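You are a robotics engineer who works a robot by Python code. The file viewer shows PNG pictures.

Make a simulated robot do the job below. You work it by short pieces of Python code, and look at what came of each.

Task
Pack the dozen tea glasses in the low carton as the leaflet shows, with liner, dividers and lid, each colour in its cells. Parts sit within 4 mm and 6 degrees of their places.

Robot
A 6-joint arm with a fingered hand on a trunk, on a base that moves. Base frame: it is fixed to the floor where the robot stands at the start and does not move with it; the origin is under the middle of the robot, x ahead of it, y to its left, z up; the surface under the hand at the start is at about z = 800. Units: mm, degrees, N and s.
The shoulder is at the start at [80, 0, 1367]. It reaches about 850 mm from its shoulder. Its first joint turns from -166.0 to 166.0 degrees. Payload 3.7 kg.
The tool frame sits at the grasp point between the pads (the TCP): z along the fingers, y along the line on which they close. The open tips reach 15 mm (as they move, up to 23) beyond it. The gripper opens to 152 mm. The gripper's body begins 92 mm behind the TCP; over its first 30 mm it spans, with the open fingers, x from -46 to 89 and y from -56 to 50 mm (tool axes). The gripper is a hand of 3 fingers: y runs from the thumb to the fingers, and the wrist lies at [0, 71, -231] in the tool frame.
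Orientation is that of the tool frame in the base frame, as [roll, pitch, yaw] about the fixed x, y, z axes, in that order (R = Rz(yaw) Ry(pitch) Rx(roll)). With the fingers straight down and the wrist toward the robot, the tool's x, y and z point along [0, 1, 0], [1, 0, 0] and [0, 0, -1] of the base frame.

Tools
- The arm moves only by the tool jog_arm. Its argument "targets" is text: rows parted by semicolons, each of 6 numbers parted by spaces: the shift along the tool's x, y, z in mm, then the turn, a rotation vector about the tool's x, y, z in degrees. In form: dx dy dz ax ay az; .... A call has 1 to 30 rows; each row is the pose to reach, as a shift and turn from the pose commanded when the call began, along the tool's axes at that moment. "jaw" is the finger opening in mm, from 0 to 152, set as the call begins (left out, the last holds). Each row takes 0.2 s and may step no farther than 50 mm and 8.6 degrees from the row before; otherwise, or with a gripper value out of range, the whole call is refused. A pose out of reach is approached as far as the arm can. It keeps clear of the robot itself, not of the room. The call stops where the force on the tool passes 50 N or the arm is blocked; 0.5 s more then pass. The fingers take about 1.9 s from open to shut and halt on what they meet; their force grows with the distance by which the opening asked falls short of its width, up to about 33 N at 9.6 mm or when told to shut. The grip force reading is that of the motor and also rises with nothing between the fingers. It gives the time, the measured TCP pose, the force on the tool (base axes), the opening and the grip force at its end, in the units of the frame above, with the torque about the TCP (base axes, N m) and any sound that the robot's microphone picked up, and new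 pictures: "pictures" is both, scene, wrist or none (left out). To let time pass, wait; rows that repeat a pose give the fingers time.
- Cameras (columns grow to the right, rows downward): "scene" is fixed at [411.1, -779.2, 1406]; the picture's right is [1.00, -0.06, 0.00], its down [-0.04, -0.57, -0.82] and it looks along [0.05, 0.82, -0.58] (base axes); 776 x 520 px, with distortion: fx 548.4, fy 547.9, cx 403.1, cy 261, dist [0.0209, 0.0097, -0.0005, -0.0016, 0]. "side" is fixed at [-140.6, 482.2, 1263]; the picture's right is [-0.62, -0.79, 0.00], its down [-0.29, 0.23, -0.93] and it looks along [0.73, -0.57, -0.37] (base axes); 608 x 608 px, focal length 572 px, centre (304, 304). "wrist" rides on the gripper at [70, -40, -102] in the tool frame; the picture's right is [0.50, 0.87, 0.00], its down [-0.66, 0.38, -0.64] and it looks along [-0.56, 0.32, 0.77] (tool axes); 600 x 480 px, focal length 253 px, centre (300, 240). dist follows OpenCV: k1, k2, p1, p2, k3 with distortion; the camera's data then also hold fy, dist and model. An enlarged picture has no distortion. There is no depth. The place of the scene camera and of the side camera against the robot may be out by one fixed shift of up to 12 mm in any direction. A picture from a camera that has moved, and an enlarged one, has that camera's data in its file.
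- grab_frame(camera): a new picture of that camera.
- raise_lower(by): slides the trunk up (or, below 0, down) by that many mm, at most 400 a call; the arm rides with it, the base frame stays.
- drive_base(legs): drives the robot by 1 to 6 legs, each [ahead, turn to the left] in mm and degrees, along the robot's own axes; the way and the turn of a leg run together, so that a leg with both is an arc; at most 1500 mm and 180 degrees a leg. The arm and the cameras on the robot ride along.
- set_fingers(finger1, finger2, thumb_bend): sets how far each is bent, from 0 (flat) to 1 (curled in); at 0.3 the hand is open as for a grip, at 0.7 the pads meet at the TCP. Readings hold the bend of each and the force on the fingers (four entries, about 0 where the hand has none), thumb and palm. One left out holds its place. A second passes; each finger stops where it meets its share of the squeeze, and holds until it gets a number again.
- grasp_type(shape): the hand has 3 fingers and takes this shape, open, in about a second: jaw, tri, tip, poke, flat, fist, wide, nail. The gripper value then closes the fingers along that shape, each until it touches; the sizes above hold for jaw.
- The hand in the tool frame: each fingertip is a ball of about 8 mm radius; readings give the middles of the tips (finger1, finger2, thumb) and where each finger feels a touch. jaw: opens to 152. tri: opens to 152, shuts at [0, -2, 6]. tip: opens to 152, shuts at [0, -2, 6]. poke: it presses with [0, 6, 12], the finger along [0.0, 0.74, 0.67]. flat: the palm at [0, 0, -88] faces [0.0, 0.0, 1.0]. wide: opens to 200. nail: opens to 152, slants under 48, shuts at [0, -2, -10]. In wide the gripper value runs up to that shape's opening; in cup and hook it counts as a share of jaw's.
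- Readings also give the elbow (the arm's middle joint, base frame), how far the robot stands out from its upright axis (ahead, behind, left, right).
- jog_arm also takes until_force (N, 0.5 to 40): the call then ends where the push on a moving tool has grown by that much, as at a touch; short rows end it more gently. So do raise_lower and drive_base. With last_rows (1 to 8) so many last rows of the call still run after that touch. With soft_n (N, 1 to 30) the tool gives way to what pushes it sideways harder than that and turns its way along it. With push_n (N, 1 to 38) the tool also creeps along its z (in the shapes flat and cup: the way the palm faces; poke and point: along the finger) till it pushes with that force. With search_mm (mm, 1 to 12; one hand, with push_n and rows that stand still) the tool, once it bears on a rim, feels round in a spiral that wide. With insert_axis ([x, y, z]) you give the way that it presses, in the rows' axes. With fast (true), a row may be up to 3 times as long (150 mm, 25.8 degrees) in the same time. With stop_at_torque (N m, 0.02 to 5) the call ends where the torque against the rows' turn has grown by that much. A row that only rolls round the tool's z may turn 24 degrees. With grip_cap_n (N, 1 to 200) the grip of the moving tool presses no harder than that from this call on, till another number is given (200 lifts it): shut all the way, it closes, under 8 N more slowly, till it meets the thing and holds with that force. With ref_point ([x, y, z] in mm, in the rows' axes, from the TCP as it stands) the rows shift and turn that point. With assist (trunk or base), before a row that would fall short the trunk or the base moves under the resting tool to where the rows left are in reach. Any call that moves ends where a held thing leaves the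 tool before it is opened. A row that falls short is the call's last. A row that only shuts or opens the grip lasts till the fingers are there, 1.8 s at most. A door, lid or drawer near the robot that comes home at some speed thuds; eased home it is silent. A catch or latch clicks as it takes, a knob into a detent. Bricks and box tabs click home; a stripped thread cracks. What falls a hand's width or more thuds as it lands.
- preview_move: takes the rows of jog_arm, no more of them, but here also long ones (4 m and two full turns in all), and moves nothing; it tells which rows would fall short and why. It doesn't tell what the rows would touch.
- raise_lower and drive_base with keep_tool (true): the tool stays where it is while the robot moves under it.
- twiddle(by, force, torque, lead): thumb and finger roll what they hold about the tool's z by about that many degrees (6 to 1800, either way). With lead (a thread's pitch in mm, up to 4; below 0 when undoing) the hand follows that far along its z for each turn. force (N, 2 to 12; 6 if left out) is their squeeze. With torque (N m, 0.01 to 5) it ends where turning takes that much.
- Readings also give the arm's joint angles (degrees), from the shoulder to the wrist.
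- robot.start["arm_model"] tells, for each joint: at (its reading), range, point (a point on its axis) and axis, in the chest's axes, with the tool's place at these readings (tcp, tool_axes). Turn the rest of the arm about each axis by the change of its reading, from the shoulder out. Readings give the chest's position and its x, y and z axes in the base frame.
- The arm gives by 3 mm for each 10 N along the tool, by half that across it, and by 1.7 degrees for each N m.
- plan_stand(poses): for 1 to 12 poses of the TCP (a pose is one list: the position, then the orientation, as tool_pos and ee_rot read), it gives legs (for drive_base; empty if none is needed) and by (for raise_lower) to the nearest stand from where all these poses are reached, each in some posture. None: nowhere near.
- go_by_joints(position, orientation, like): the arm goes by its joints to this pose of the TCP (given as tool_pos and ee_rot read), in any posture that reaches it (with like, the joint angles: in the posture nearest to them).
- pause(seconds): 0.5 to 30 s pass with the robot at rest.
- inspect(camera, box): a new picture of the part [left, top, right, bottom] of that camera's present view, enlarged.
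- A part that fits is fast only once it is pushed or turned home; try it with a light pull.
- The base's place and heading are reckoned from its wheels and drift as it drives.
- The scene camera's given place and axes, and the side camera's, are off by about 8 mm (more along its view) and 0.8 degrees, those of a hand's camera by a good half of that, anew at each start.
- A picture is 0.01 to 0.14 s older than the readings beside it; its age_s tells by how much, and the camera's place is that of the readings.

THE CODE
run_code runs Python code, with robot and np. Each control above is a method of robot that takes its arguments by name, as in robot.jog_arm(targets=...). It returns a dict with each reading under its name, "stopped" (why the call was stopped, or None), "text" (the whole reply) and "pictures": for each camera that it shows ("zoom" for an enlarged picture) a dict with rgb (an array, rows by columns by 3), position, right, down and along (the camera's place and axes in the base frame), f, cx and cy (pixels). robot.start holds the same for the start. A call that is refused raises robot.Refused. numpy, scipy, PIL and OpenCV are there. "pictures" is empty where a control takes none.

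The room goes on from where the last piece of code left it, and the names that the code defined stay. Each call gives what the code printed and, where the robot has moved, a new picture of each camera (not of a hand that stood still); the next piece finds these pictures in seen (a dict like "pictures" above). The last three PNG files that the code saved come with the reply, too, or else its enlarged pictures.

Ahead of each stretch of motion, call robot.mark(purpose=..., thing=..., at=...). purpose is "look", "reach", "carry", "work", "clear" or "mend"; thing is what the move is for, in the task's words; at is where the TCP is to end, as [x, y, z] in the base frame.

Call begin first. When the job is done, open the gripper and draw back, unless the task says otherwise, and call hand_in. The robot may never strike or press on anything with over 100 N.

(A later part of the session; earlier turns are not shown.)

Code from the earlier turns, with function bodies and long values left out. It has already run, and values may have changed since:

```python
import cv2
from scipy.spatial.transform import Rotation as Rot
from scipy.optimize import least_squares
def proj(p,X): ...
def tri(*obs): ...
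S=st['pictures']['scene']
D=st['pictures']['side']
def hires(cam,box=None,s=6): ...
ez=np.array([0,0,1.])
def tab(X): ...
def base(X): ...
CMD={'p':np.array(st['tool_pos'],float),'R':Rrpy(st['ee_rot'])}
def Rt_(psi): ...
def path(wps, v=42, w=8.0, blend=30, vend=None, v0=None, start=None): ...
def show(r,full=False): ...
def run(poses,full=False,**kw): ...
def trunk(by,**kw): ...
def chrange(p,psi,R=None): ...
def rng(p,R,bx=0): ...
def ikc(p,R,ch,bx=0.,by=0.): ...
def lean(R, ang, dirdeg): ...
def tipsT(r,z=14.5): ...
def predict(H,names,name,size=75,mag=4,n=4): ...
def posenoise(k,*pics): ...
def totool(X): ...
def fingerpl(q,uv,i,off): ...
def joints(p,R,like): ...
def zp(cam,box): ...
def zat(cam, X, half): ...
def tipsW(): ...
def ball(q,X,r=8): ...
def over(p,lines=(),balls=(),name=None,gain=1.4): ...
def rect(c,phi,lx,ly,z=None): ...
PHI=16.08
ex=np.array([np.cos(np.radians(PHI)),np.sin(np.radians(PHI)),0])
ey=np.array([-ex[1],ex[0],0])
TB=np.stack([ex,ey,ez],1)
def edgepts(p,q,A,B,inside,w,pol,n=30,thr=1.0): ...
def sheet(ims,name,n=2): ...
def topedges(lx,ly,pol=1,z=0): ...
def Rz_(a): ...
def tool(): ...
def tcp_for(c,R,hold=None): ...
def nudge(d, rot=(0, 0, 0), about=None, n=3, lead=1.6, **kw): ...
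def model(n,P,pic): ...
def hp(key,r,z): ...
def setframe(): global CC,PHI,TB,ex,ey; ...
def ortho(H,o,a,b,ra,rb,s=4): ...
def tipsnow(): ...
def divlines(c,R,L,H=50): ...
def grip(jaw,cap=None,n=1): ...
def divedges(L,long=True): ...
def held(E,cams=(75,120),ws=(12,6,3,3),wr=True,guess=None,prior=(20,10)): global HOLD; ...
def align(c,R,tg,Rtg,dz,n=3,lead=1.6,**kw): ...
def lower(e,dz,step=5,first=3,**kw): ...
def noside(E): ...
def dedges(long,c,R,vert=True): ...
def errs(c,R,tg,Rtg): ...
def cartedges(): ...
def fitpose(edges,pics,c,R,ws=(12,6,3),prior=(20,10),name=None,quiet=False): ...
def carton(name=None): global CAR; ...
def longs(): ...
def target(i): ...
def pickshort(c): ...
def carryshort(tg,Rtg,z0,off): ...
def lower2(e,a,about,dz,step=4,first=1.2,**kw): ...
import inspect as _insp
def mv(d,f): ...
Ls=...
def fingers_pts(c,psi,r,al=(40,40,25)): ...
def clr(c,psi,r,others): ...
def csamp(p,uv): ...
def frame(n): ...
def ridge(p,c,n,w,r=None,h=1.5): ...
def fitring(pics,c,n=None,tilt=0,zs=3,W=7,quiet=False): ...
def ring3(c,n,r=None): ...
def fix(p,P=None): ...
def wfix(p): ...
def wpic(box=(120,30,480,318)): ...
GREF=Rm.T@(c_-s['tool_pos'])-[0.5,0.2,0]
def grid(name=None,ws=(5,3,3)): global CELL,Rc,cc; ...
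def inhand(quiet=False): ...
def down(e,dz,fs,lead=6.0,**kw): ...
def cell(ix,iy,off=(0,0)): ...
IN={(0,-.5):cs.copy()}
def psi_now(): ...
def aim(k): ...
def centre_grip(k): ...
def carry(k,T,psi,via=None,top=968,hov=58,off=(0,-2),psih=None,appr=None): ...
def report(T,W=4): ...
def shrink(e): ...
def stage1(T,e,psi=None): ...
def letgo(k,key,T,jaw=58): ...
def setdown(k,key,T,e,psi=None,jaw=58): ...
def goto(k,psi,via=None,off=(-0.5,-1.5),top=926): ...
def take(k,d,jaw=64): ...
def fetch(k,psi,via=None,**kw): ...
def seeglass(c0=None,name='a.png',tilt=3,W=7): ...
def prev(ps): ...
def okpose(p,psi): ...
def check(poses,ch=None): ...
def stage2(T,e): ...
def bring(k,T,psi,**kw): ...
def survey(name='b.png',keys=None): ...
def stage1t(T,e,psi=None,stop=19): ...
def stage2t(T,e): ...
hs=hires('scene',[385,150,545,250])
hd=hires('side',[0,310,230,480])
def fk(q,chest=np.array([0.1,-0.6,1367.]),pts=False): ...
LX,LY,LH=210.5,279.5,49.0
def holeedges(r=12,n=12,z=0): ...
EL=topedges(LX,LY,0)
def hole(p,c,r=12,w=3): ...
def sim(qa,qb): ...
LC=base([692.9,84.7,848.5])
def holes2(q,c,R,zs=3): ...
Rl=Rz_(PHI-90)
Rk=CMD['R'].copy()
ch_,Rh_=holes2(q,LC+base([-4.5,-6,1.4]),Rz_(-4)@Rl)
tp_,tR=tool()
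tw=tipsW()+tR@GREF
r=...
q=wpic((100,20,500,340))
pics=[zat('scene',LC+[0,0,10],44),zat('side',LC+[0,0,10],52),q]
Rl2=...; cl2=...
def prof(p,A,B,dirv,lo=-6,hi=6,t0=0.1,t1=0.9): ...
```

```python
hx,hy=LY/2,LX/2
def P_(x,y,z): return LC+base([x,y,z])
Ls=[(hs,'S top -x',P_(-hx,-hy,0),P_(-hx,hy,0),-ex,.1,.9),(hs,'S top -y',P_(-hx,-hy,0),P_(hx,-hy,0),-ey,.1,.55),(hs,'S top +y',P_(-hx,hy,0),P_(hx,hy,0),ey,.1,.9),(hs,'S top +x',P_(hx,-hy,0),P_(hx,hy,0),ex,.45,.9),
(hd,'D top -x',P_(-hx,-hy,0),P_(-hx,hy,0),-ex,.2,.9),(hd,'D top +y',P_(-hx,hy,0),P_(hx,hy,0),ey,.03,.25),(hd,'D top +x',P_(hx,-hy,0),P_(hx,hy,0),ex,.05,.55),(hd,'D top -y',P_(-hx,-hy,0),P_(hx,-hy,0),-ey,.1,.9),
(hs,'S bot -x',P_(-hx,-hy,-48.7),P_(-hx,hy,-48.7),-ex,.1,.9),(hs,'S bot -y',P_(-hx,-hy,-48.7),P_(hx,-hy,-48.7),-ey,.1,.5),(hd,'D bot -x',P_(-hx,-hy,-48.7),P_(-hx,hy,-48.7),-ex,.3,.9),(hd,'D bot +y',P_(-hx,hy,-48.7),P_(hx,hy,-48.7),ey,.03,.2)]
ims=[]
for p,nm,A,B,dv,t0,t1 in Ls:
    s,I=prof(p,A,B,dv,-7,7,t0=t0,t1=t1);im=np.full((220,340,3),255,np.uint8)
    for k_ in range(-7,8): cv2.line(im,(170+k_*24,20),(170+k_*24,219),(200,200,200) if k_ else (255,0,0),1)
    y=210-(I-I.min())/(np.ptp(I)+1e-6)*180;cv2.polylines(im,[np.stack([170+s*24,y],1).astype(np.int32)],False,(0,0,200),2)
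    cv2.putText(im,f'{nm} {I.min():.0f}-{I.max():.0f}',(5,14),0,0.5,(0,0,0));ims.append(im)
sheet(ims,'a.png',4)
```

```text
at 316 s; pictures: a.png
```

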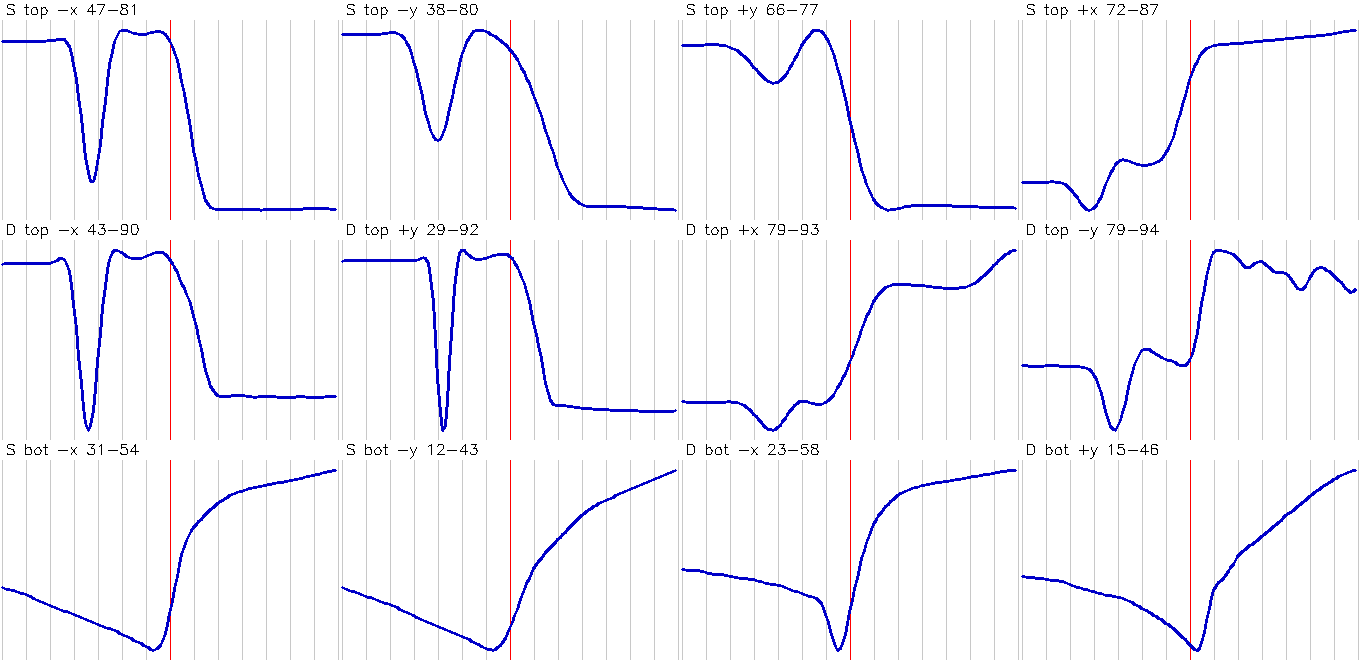

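```python
cc,Rc=carton();M_=TB.T@Rc;print(tab(cc),np.degrees(np.arctan2(M_[1,0],M_[0,0])))
cs_=hires('scene',[250,170,410,305]);cd_=hires('side',[150,335,445,590])
def C_(x,y,z): return cc+Rc@[x,y,z]
hx,hy=100.45,134.3
Ls=[(cs_,'S -x a',C_(-hx,-hy,0),C_(-hx,hy,0),-ex,.03,.3),(cs_,'S -x b',C_(-hx,-hy,0),C_(-hx,hy,0),-ex,.7,.97),(cs_,'S -y a',C_(-hx,-hy,0),C_(hx,-hy,0),-ey,.03,.3),(cs_,'S -y b',C_(-hx,-hy,0),C_(hx,-hy,0),-ey,.7,.97),
(cd_,'D -x a',C_(-hx,-hy,0),C_(-hx,hy,0),-ex,.03,.3),(cd_,'D -x b',C_(-hx,-hy,0),C_(-hx,hy,0),-ex,.7,.97),(cd_,'D +y a',C_(-hx,hy,0),C_(hx,hy,0),ey,.03,.3),(cd_,'D +y b',C_(-hx,hy,0),C_(hx,hy,0),ey,.7,.97),
(cs_,'S +x a',C_(hx,-hy,0),C_(hx,hy,0),ex,.02,.15),(cd_,'D +x b',C_(hx,-hy,0),C_(hx,hy,0),ex,.92,.98),(cs_,'S +y a',C_(-hx,hy,0),C_(hx,hy,0),ey,.01,.04),(cd_,'D -y a',C_(-hx,-hy,0),C_(hx,-hy,0),-ey,.02,.1)]
def plots(Ls,name='a.png'):
    ims=[]
    for p,nm,A,B,dv,t0,t1 in Ls:
        s,I=prof(p,A,B,dv,-7,7,t0=t0,t1=t1);im=np.full((220,340,3),255,np.uint8)
        for k_ in range(-7,8): cv2.line(im,(170+k_*24,20),(170+k_*24,219),(200,200,200) if k_ else (255,0,0),1)
        y=210-(I-I.min())/(np.ptp(I)+1e-6)*180;cv2.polylines(im,[np.stack([170+s*24,y],1).astype(np.int32)],False,(0,0,200),2)
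        cv2.putText(im,f'{nm} {I.min():.0f}-{I.max():.0f}',(5,14),0,0.5,(0,0,0));ims.append(im)
    sheet(ims,name,4)
plots(Ls)
SX,SY=102.2,136.45
SEAM=[((-SX,-SY,0),(SX,-SY,0),(0,1,0)),((-SX,SY,0),(SX,SY,0),(0,-1,0)),((-SX,-SY,0),(-SX,SY,0),(1,0,0)),((SX,-SY,0),(SX,SY,0),(-1,0,0))]
def lidpics(c,R):
    K=np.array([c+R@[a*108,b*143,z] for a in(-1,1) for b in(-1,1) for z in(4,-55)]);o=[]
    for cam,rf in(('scene',S),('side',D)):
        uv=proj(fix(rf),K);o.append(hires(cam,[*(uv.min(0)-8),*(uv.max(0)+8)],s=5))
    return o
def fitlid(c,R,pics=None,ws=(7,4,2,1.2),name='b.png',prior=(15,15,15,4,4,4)):
    pics=pics or lidpics(c,R);c0,R0_=c.copy(),R.copy();x=np.zeros(6);sg=np.array(prior,float)
    def pose(y): return c0+TB@y[:3],Rot.from_rotvec(TB@np.radians(y[3:])).as_matrix()@R0_
    for w_ in ws:
        c,R=pose(x);M=[]
        for p in pics:
            q=fix(p);h_,wd_=p['rgb'].shape[:2]
            for A,B,ins in SEAM:
                A,B,ins=np.array(A,float),np.array(B,float),np.array(ins,float);t=np.linspace(0.03,0.97,40);s=np.arange(-w_-1.3,w_+1.31,0.1);I=0
                for dt in(-.008,-.004,0,.004,.008):
                    X=c+((A+(B-A)*(t+dt)[:,None])[:,None]+ins*s[None,:,None])@R.T;uv=proj(q,X);I=I+csamp(p,uv)/5
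                    if dt==0: uv0=uv
                Y=I.mean(-1);k_=13;d1=Y[:,:-2*k_]-Y[:,k_:-k_];d2=Y[:,2*k_:]-Y[:,k_:-k_];sc=np.minimum(d1,d2)+0.3*(d1+d2)*(np.minimum(d1,d2)>0)
                J=I[:,2*k_:];sc=sc*((J[...,0]>J[...,2]*1.25)&(J[...,0]>J[...,1]*1.05));j=sc.argmax(1);i=np.arange(len(t));u=uv0[i,j+k_]
                ok=(sc[i,j]>1.5)&(j>0)&(j<sc.shape[1]-1)&(u[:,0]>2)&(u[:,0]<wd_-2)&(u[:,1]>2)&(u[:,1]<h_-2);u=u[ok]
                d_=((u[:,0]-q['cx'])/q['f'])[:,None]*q['right']+((u[:,1]-q['cy'])/q['f'])[:,None]*q['down']+q['along']
                M.append((q['position'],A,B,d_/np.linalg.norm(d_,axis=1)[:,None]))
        def f_(y):
            c,R=pose(y);r_=[]
            for o,A,B,d_ in M:
                n_=np.cross(c+R@A-o,c+R@B-o);n_/=np.linalg.norm(n_);r_.append(d_@n_*np.linalg.norm(c-o))
            return np.r_[np.concatenate(r_),y/sg*0.2]
        s_=least_squares(f_,x,loss='cauchy',f_scale=max(0.15,w_/10));x=s_.x
    c,R=pose(x);M_=TB.T@R;r_=s_.fun[:-6]
    print('lid',np.round(tab(c),2).tolist(),'yaw',np.degrees(np.arctan2(M_[1,0],M_[0,0])).round(2),'top leans',np.degrees(M_[:2,2]).round(2).tolist(),'n',[len(m[3]) for m in M],'inl',int((np.abs(r_)<0.3).sum()),'med',np.median(np.abs(r_)).round(3))
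    if name:
        L=[np.array([c+R@np.array(A,float),c+R@np.array(B,float)]) for A,B,_ in SEAM]+[np.array([c+R@[a*105.2,b*139.5,-48.7] for a,b in((-1,-1),(1,-1),(1,1),(-1,1),(-1,-1))])]
        sheet([(lambda im:cv2.resize(im,None,fx=min(1,1000/im.shape[1]),fy=min(1,1000/im.shape[1]),interpolation=cv2.INTER_AREA))(over(p,L,gain=1.7)) for p in pics],name,1)
    return c,R
fitlid(LC,Rl,[hs,hd],name=None)
cL,RL=fitlid(cl2+base([0.8,-0.5,0]),Rz_(PHI-95))
```

```text
fit [350.2  26.2 863.4] yaw -0.12 top leans [0.0, 0.0] n 220 inl 194 med 0.27
[350.3  26.  862.8] -0.07380692017811215
lid [692.91, 84.76, 848.4] yaw -90.04 top leans [0.02, 0.03] n [40, 25, 40, 28, 38, 25, 14, 37] inl 223 med 0.069
lid [685.67, 80.54, 848.77] yaw -95.07 top leans [-0.17, 0.04] n [40, 13, 16, 29, 40, 16, 14, 33] inl 187 med 0.077
at 316 s; pictures: a.png, b.png
```

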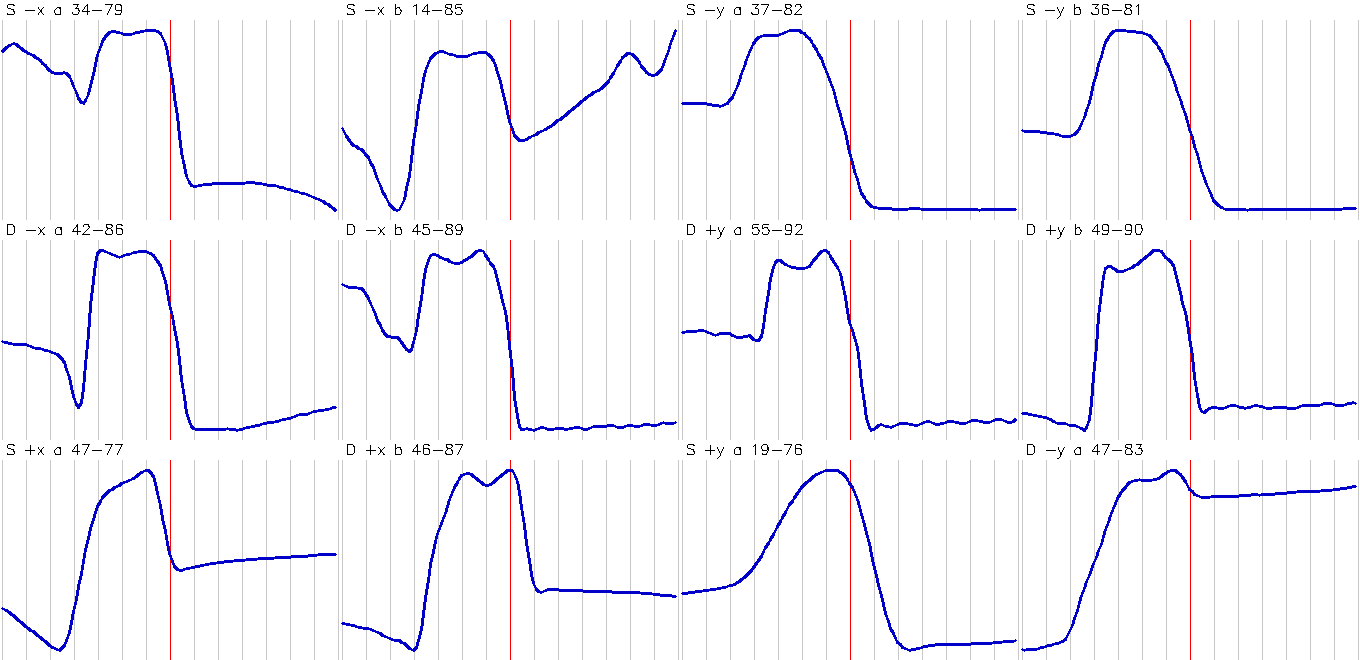

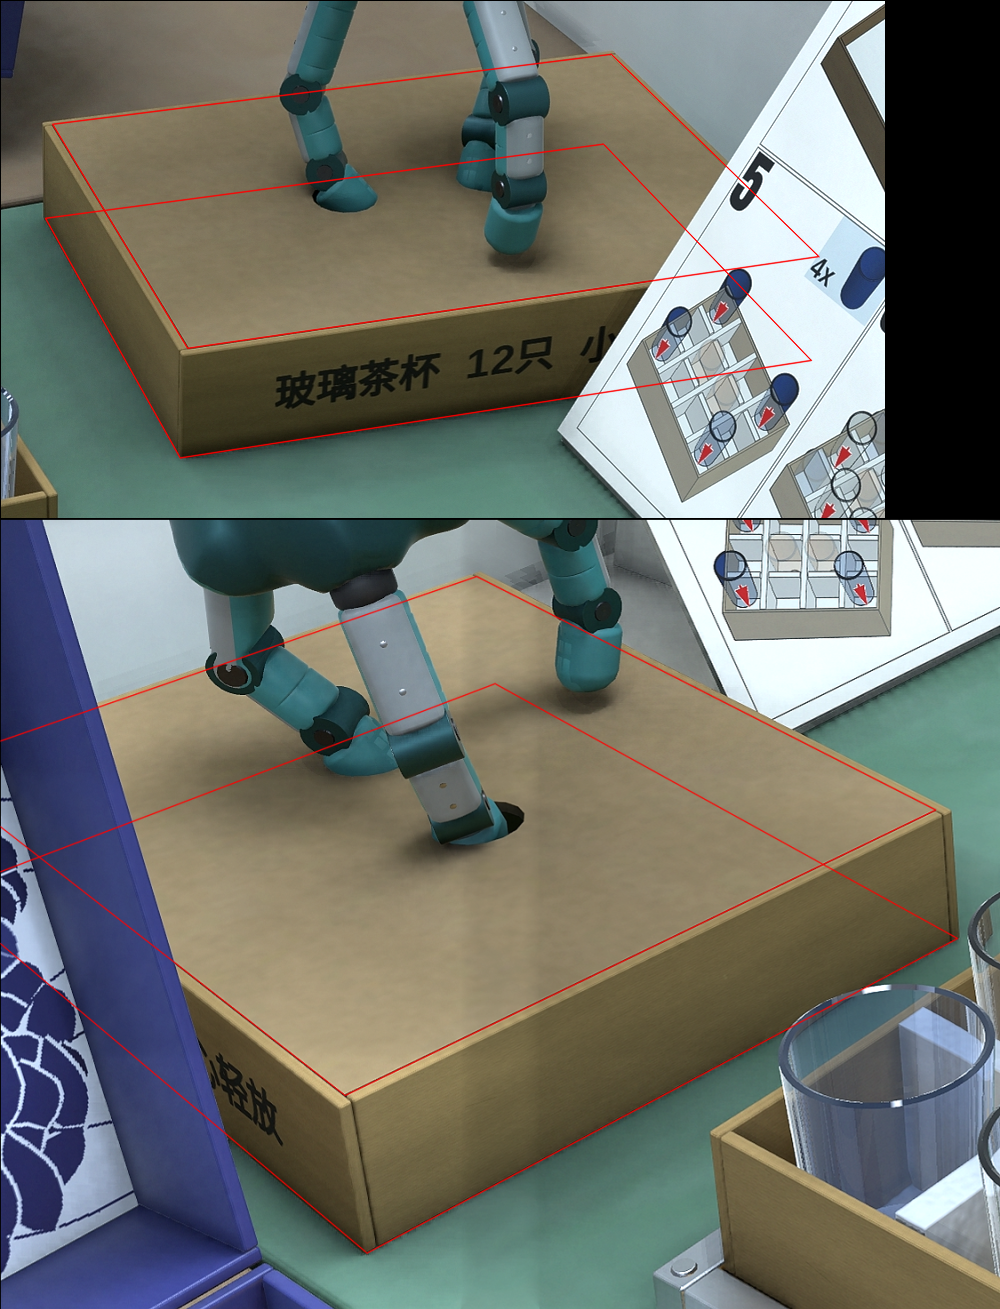

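```python
TL=base([350.4,26.3,888.4]);RTL=Rz_(PHI-0.25)
tp_,tR=tool();HOLD=(tR.T@(cL-tp_),tR.T@RL)
robot.mark(purpose='carry',thing='lid',at=[float(v) for v in tcp_for(TL,RTL)[0]])
p0,Rk=CMD['p'].copy(),CMD['R'].copy();ps=[]
for dx,dy,dz,yw in((0,0,2,0),(0,0,6,0),(-3,0.5,10,1.5),(-8,1.5,13,3.5),(-11,2,14,4.5)):
    Rr_=Rz_(yw);ps.append((cL+Rr_@(p0-cL)+base([dx,dy,dz]),Rr_@Rk))
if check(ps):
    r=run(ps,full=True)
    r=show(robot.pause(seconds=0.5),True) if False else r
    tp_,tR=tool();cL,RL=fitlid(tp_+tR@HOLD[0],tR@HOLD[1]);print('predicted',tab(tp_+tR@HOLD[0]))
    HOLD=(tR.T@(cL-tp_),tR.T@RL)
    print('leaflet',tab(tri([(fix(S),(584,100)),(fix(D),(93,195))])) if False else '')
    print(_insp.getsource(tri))
```

```text
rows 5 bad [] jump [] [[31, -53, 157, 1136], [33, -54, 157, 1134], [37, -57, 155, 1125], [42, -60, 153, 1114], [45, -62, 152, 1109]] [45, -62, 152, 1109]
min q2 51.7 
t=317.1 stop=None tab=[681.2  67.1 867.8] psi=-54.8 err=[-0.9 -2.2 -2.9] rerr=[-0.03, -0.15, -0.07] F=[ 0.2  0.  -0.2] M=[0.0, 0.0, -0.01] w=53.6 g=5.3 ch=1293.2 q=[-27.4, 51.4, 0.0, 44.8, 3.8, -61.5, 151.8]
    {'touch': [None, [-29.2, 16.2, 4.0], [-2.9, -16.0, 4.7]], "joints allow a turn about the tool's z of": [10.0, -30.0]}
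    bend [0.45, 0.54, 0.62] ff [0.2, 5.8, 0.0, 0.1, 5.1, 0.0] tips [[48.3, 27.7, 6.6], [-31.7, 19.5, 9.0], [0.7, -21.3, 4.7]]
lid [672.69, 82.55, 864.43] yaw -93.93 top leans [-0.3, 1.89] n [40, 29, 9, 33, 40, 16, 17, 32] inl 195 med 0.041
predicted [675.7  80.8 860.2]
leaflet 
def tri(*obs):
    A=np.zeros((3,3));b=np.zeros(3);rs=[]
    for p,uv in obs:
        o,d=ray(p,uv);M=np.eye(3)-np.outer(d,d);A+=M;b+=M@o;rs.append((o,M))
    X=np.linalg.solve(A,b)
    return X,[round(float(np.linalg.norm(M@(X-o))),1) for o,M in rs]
at 317 s; pictures: scene, wrist, side, b.png
```

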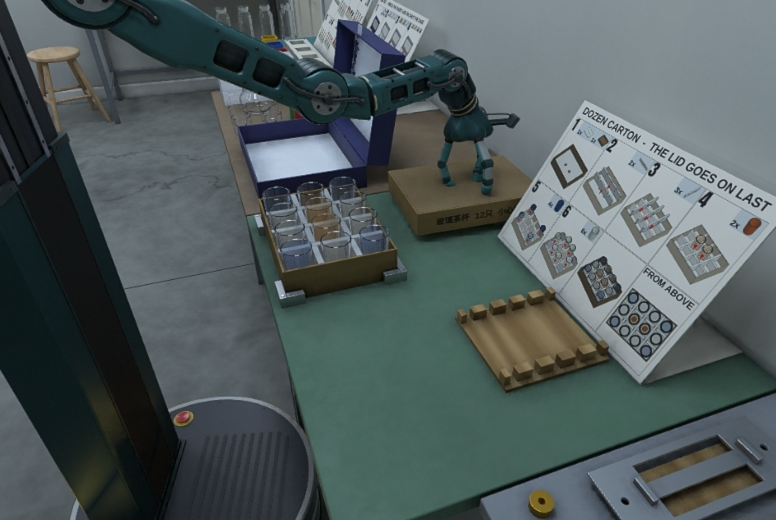

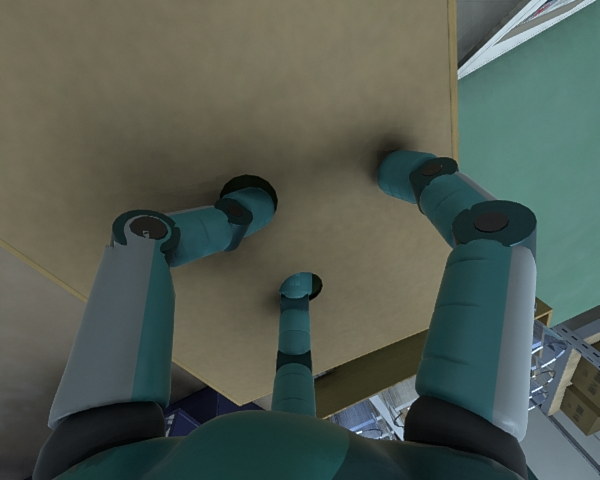

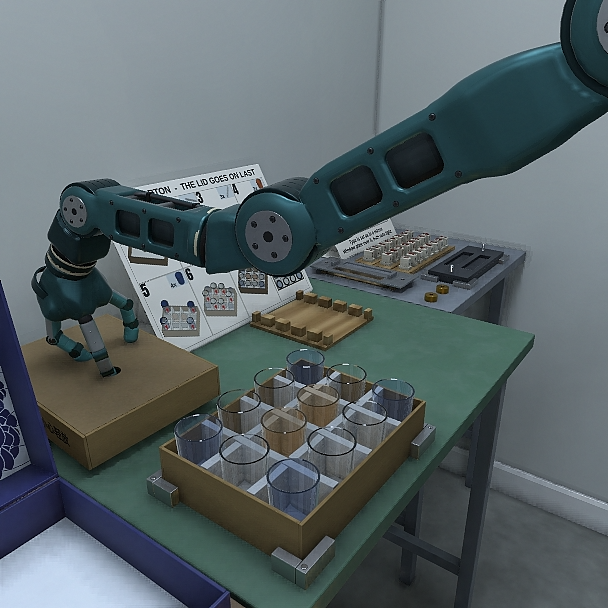

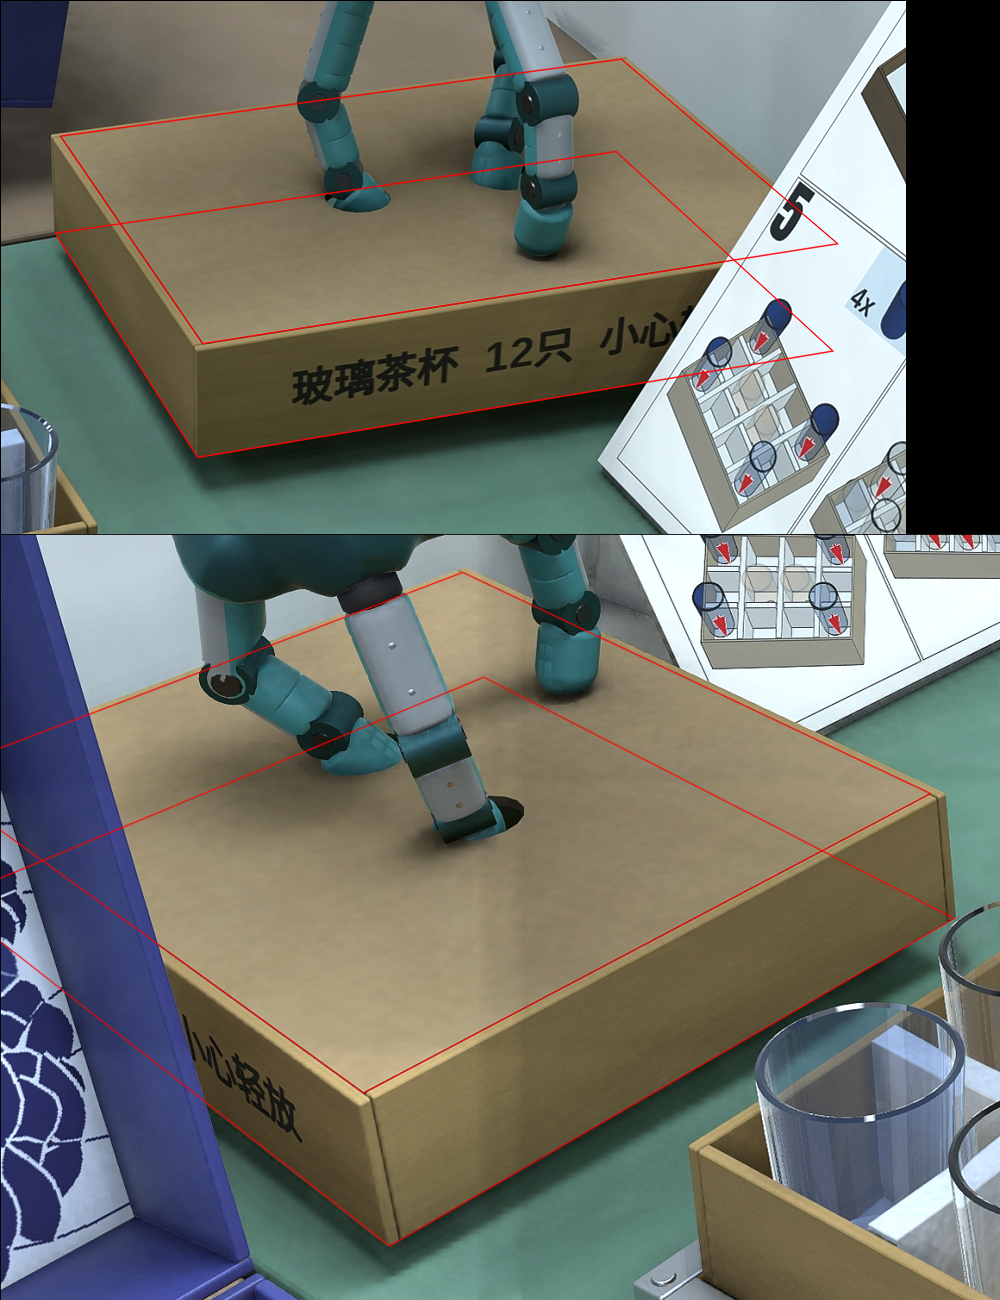

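```python
r=show(robot.pause(seconds=0.5),True)
cL,RL=fitlid(cL,RL,name=None);tp_,tR=tool();HOLD=(tR.T@(cL-tp_),tR.T@RL)
for z in(888.4,912,925,938,944):
    o=[]
    for tilt,yaw in((0,0),(2,0),(4,0),(0,-3),(0,-6)):
        p,R=tcp_for(TL*[1,1,0]+[0,0,z],lean(Rz_(yaw)@RTL,tilt,180));s=ikc(p,R,1478.5);o.append(round(s['q6'],1))
    print(z,o,tab(p))
print(tri((fix(S),(584,100)),(fix(D),(93,195))),tri((fix(S),(499,238)),(fix(D),(177,357))))
print(tab(tri((fix(S),(584,100)),(fix(D),(93,195)))[0]),tab(tri((fix(S),(499,238)),(fix(D),(177,357)))[0]))
```

```text
t=317.6 stop=None tab=[681.5  67.2 868.1] psi=-54.9 err=[-0.6 -2.1 -2.6] rerr=[-0.08, -0.07, -0.19] F=[ 0.8 -0.9 -0.3] M=[-0.04, 0.01, 0.02] w=53.6 g=5.0 ch=1293.2 q=[-27.4, 51.5, 0.0, 44.6, 3.8, -61.4, 151.8]
    {'mean force': [0.04, -0.32, -0.3], 'touch': [None, [-29.0, 15.5, 3.7], [-3.1, -16.5, 4.5]]}
    bend [0.45, 0.54, 0.62] ff [0.2, 5.8, 0.0, 0.1, 5.1, 0.0] tips [[48.3, 27.7, 6.6], [-31.7, 19.5, 9.0], [0.7, -21.3, 4.7]]
lid [673.04, 82.62, 864.63] yaw -93.98 top leans [-0.28, 1.9] n [40, 29, 9, 33, 40, 16, 17, 32] inl 197 med 0.056
888.4 [np.float64(-107.9), np.float64(-106.3), np.float64(-104.7), np.float64(-106.3), np.float64(-104.7)] [366.3  34.2 891.3]
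912 [np.float64(-112.1), np.float64(-110.6), np.float64(-108.9), np.float64(-110.5), np.float64(-108.9)] [366.3  34.2 914.9]
925 [np.float64(-114.4), np.float64(-112.9), np.float64(-111.3), np.float64(-112.8), np.float64(-111.2)] [366.3  34.2 927.9]
938 [np.float64(-116.7), np.float64(-115.2), np.float64(-113.6), np.float64(-115.1), np.float64(-113.4)] [366.3  34.2 940.9]
944 [np.float64(-117.8), np.float64(-116.3), np.float64(-114.7), np.float64(-116.1), np.float64(-114.5)] [366.3  34.2 946.9]
(array([ 814. ,  179.1, 1065.1]), [0.6, 0.6]) (array([671.4, 123.1, 810. ]), [0.6, 0.6])
[ 831.7  -54.3 1065.1] [679.2 -68.4 810. ]
at 318 s; pictures: scene, wrist, side, 1159_zoom.png, 1160_zoom.png, 1161_zoom.png
```

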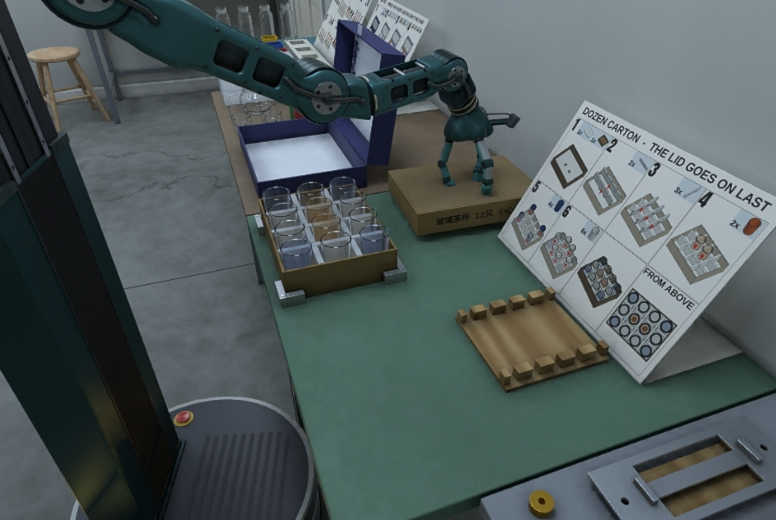

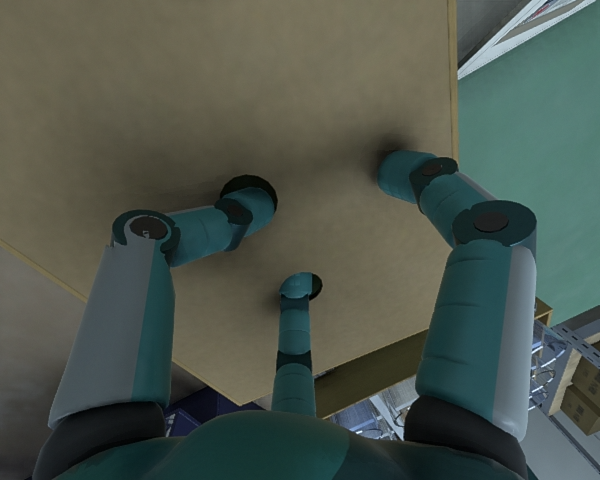

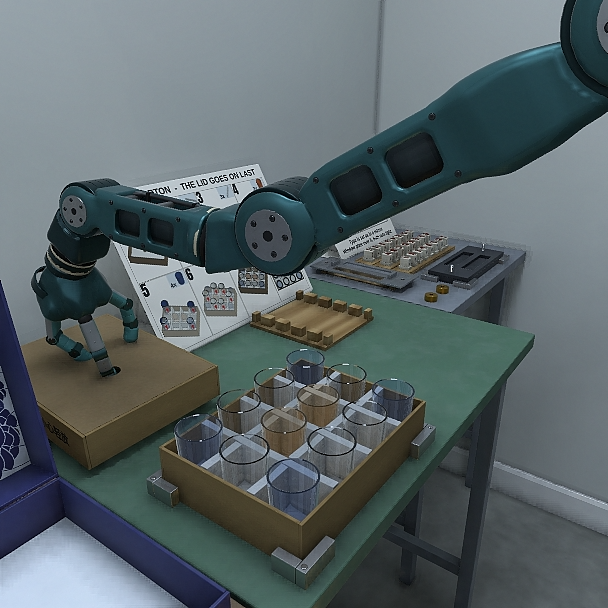

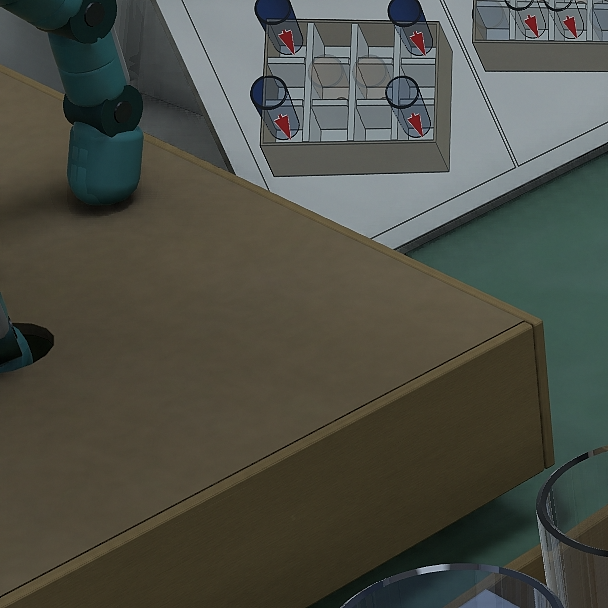

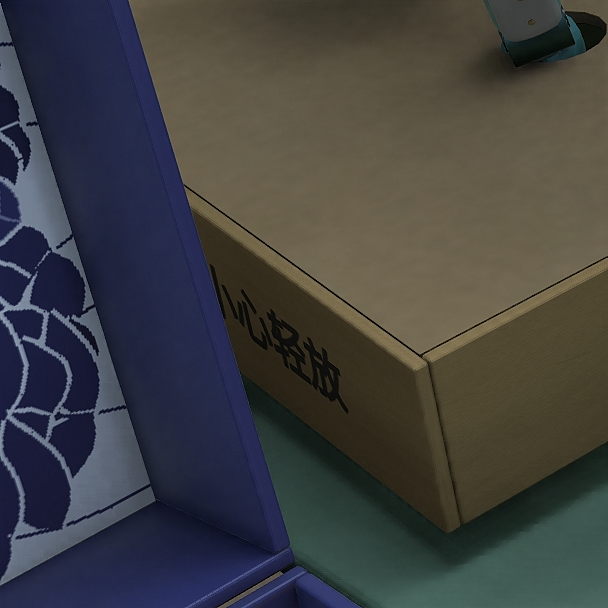

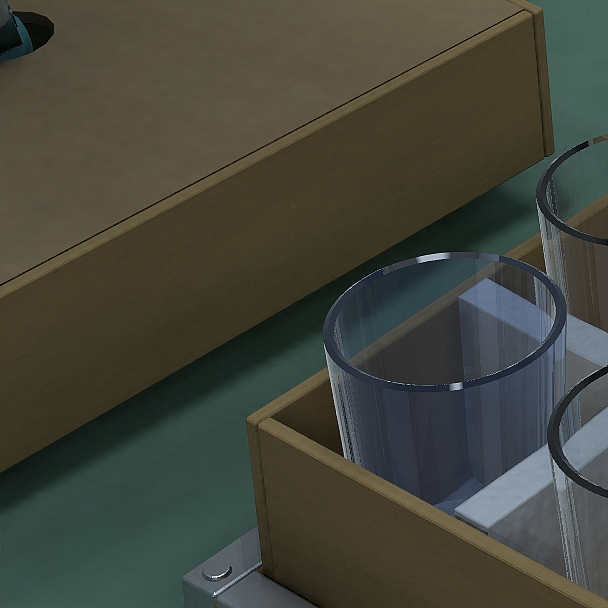

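```python
r=trunk(185)
tp_,tR=tool();cL,RL=fitlid(tp_+tR@HOLD[0],tR@HOLD[1]);HOLD=(tR.T@(cL-tp_),tR.T@RL)
def lidpose(x,y,z,yaw,tilt): return base([x,y,z]),lean(Rz_(PHI+yaw),tilt,180)
_t=np.linspace(-1,1,60);_per=np.concatenate([np.stack([_t*w_*0+a*(102.2+w_),_t*(136.45+w_)],1) for a in(-1,1) for w_ in(0,3)]+[np.stack([_t*(102.2+w_),_t*0+a*(136.45+w_)],1) for a in(-1,1) for w_ in(0,3)])
LP=np.concatenate([np.c_[_per,np.full(len(_per),z)] for z in(-48.7,-42,-35,-25,-12,0)])
def lidclear(c,R):
    P=c+LP@R.T;Pt=tab(P);g_=99
    for o in IN.values():
        g_=min(g_,np.hypot(np.maximum(np.linalg.norm(P[:,:2]-o[:2],axis=1)-26.35,0),np.maximum(P[:,2]-885.3,0)).min())
    def box(lo,hi): return np.linalg.norm(np.maximum(np.maximum(np.array(lo)-Pt,Pt-np.array(hi)),0),axis=1).min()
    lf=np.hypot(np.maximum(Pt[:,1]+52,0),np.maximum((680+0.596*(Pt[:,2]-810)-Pt[:,0])*0.86,0)).min()
    return [round(float(v),1) for v in(g_,box([250,-107.7,800],[450.7,160.3,862.8]),box([480,250,800],[620,700,1100]),lf)]
def lidpath(ws,**kw):
    ps=path([tcp_for(*lidpose(*w_)) for w_ in ws],**kw)
    for p,R in ps:
        c_,R_=CMDlid(p,R);print(np.round(tab(c_)).tolist(),round(ikc(p,R,1478.2)['q6'],1),lidclear(c_,R_))
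    return ps
def CMDlid(p,R): return p+R@HOLD[0],R@HOLD[1]
CMD['p']=CMD['p']+(np.array(r['tool_pos'])-CMD['p'])*0.7
ps=lidpath([(585,55,1020,-84,1),(480,35,985,-52,2),(392,27,964,-19,5),(345,26,953,-2.5,7)],v=34,w=6.5,blend=30,vend=5,v0=8)
check(ps)
```

```text
t=320.4 stop=None tab=[ 681.8   68.7 1054.3] psi=-54.9 err=[-0.3 -0.6 -1.4] rerr=[-0.08, -0.07, -0.19] F=[-0.8 -0.3 -0.4] M=[-0.0, -0.04, 0.01] w=53.6 g=5.7 ch=1478.0 q=[-27.4, 51.5, 0.0, 44.6, 3.8, -61.4, 151.8]
    {'touch': [None, [-29.1, 16.3, 4.0], [-2.4, -16.2, 5.1]]}
lid [672.68, 82.27, 1048.56] yaw -94.0 top leans [-0.23, 1.88] n [40, 40, 1, 40, 40, 0, 20, 33] inl 214 med 0.081
[656.0, 77.0, 1044.0] -65.9 [99.0, 146.6, 62.7, 18.2]
[626.0, 68.0, 1034.0] -71.3 [99.0, 124.0, 77.0, 23.0]
[596.0, 59.0, 1024.0] -75.2 [87.1, 109.3, 83.3, 35.3]
[570.0, 52.0, 1015.0] -78.3 [78.0, 100.5, 80.0, 48.8]
[548.0, 48.0, 1008.0] -81.2 [70.4, 92.6, 66.7, 64.0]
[527.0, 44.0, 1001.0] -84.1 [62.3, 84.8, 53.6, 81.3]
[506.0, 40.0, 994.0] -87.0 [54.5, 77.0, 49.0, 100.4]
[485.0, 36.0, 987.0] -90.0 [47.7, 69.7, 46.2, 121.0]
[467.0, 34.0, 982.0] -93.0 [40.6, 63.1, 44.2, 143.1]
[449.0, 32.0, 978.0] -96.0 [34.9, 57.4, 46.9, 164.4]
[432.0, 31.0, 974.0] -99.1 [29.5, 52.0, 67.4, 183.9]
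[415.0, 29.0, 970.0] -102.2 [24.9, 46.8, 84.9, 201.3]
[398.0, 28.0, 965.0] -105.3 [19.5, 41.8, 96.2, 216.6]
[380.0, 27.0, 961.0] -108.2 [14.9, 36.9, 100.9, 230.4]
[362.0, 26.0, 957.0] -110.6 [11.2, 32.9, 98.8, 241.9]
[351.0, 26.0, 954.0] -112.2 [8.9, 30.4, 93.5, 248.2]
[345.0, 26.0, 953.0] -112.9 [8.1, 29.3, 91.2, 250.8]
rows 17 bad [] jump [] [[54, -66, 150, 1268], [77, -75, 142, 1207], [89, -81, 130, 1178], [97, -87, 117, 1159], [103, -93, 104, 1148], [108, -99, 92, 1141], [112, -105, 80, 1136], [116, -111, 67, 1135], [118, -113, 61, 1135]] [118, -113, 61, 1135]
min q2 -8.1
at 320 s; pictures: scene, wrist, side, b.png
```

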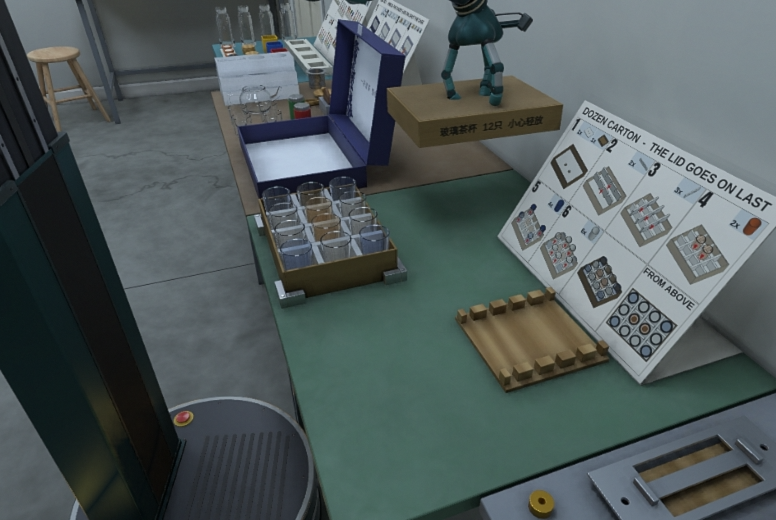

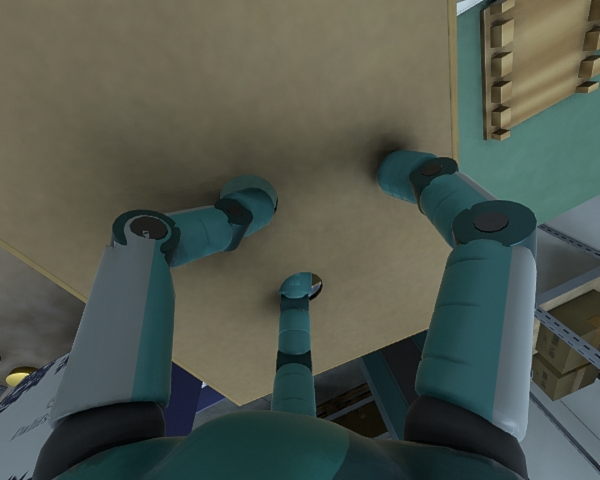

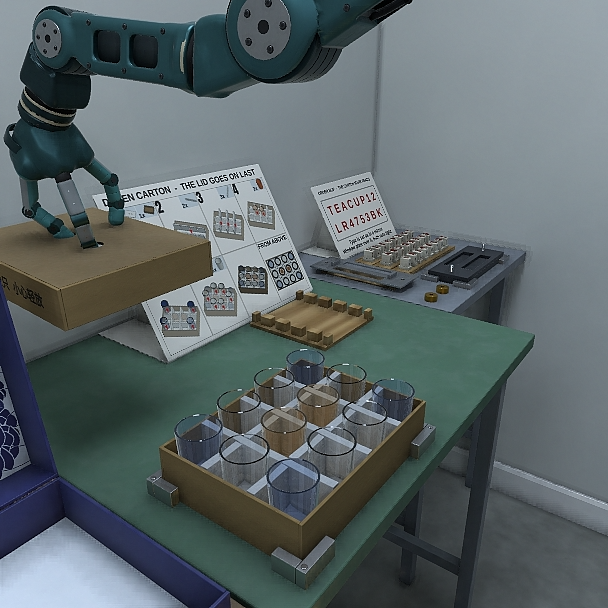

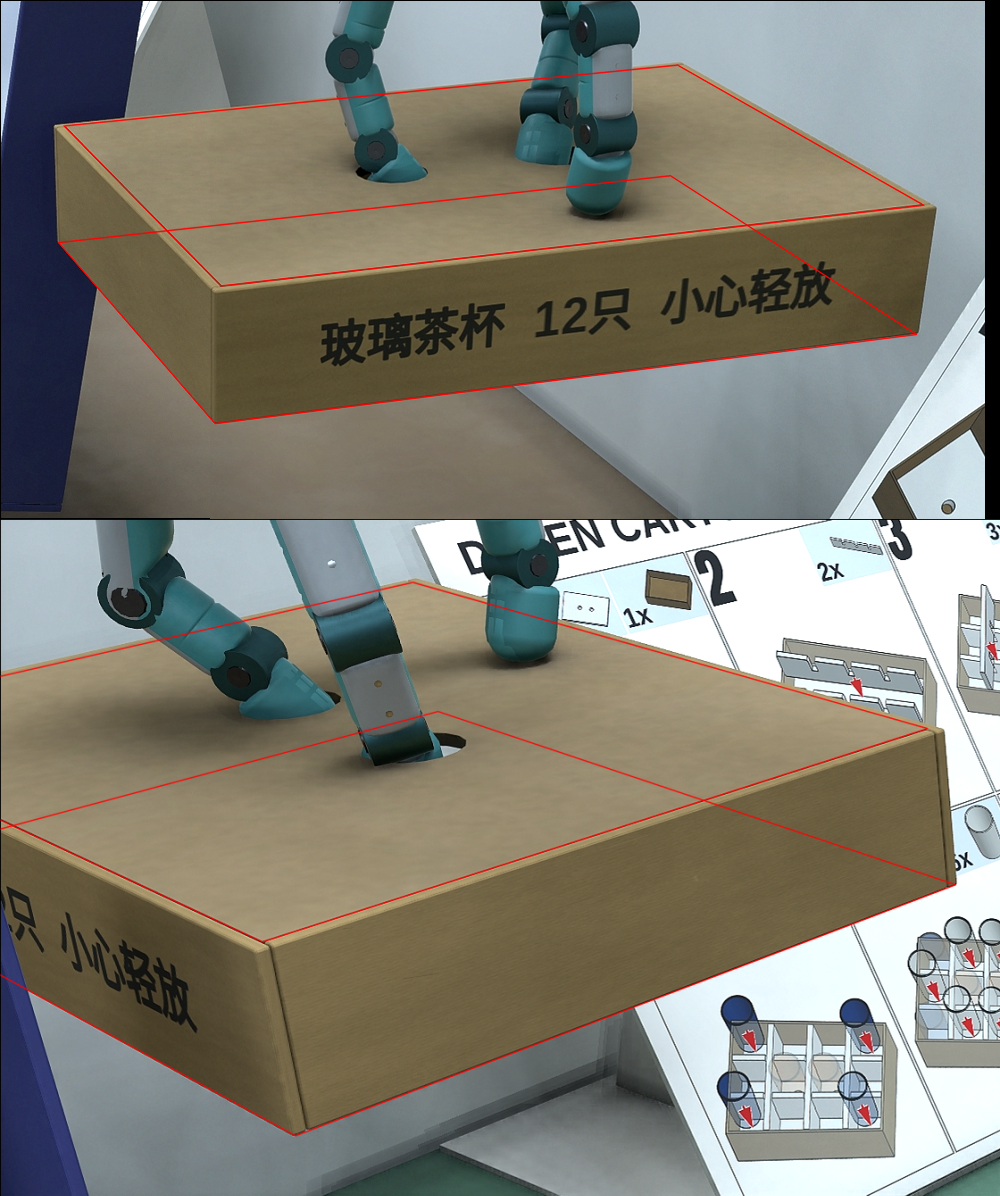

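```python
ps=path([tcp_for(*lidpose(*w_)) for w_ in [(585,58,1020,-84,1),(480,35,987,-52,2),(392,27,968,-19,5.5),(343.5,26,957,-2.5,8)]],v=34,w=6.5,blend=30,vend=5,v0=8)
print(lidclear(*CMDlid(*ps[-1])),[round(ikc(p,R,1478.2)['q6'],1) for p,R in ps[-3:]])
for z in (922,926,929,932):
    p_=tcp_for(*lidpose(350.4,26.3,z,-0.25,0));print(z,round(ikc(*p_,1478.2)['q6'],1),prev(ps+[p_])[:110].split('\n')[0])
if check(ps):
    r=run(ps,full=True)
    tp_,tR=tool();cL,RL=fitlid(tp_+tR@HOLD[0],tR@HOLD[1]);print('pred',tab(tp_+tR@HOLD[0]));HOLD=(tR.T@(cL-tp_),tR.T@RL);print(lidclear(cL,RL))
```

```text
[10.5, 31.6, 91.4, 254.5] [np.float64(-110.6), np.float64(-112.0), np.float64(-112.7)]
922 -114.3 every row is in reach
926 -115.0 every row is in reach
929 -115.6 every row is in reach
932 -116.1 would fall short: row 18 (row 18: joint 5 at its end (1 is at the shoulder); short by 6.0 mm and 2.0 degrees; 
rows 17 bad [] jump [] [[54, -66, 150, 1268], [77, -75, 142, 1207], [89, -81, 130, 1178], [98, -87, 117, 1159], [104, -93, 104, 1148], [109, -100, 92, 1140], [113, -106, 80, 1136], [117, -111, 67, 1135], [119, -113, 61, 1135]] [119, -113, 61, 1135]
min q2 -8.9 
t=324.2 stop=None tab=[356.4  34.9 964.7] psi=37.7 err=[ 0.2 -0.6  0.6] rerr=[-0.03, 0.26, 0.15] F=[-0.1 -0.8 -0.2] M=[-0.0, -0.04, 0.01] w=53.4 g=5.8 ch=1478.0 q=[-15.0, -8.6, 0.0, 119.1, 35.7, -113.2, 60.6]
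    {'touch': [None, [-29.0, 16.0, 3.3], [-3.3, -15.8, 5.2]], "joints allow a turn about the tool's z of": [60.0, 0.0]}
    bend [0.45, 0.54, 0.62] ff [0.2, 6.0, 0.0, 0.0, 4.9, 0.0] tips [[48.3, 27.7, 6.6], [-31.7, 19.5, 9.0], [-0.1, -19.8, 5.4]]
lid [344.92, 27.0, 958.83] yaw -2.87 top leans [-7.93, -0.01] n [40, 15, 40, 40, 24, 40, 40, 31] inl 225 med 0.122
pred [343.7  25.4 957.7]
[12.0, 33.3, 90.6, 254.6]
at 324 s; pictures: scene, wrist, side, b.png
```

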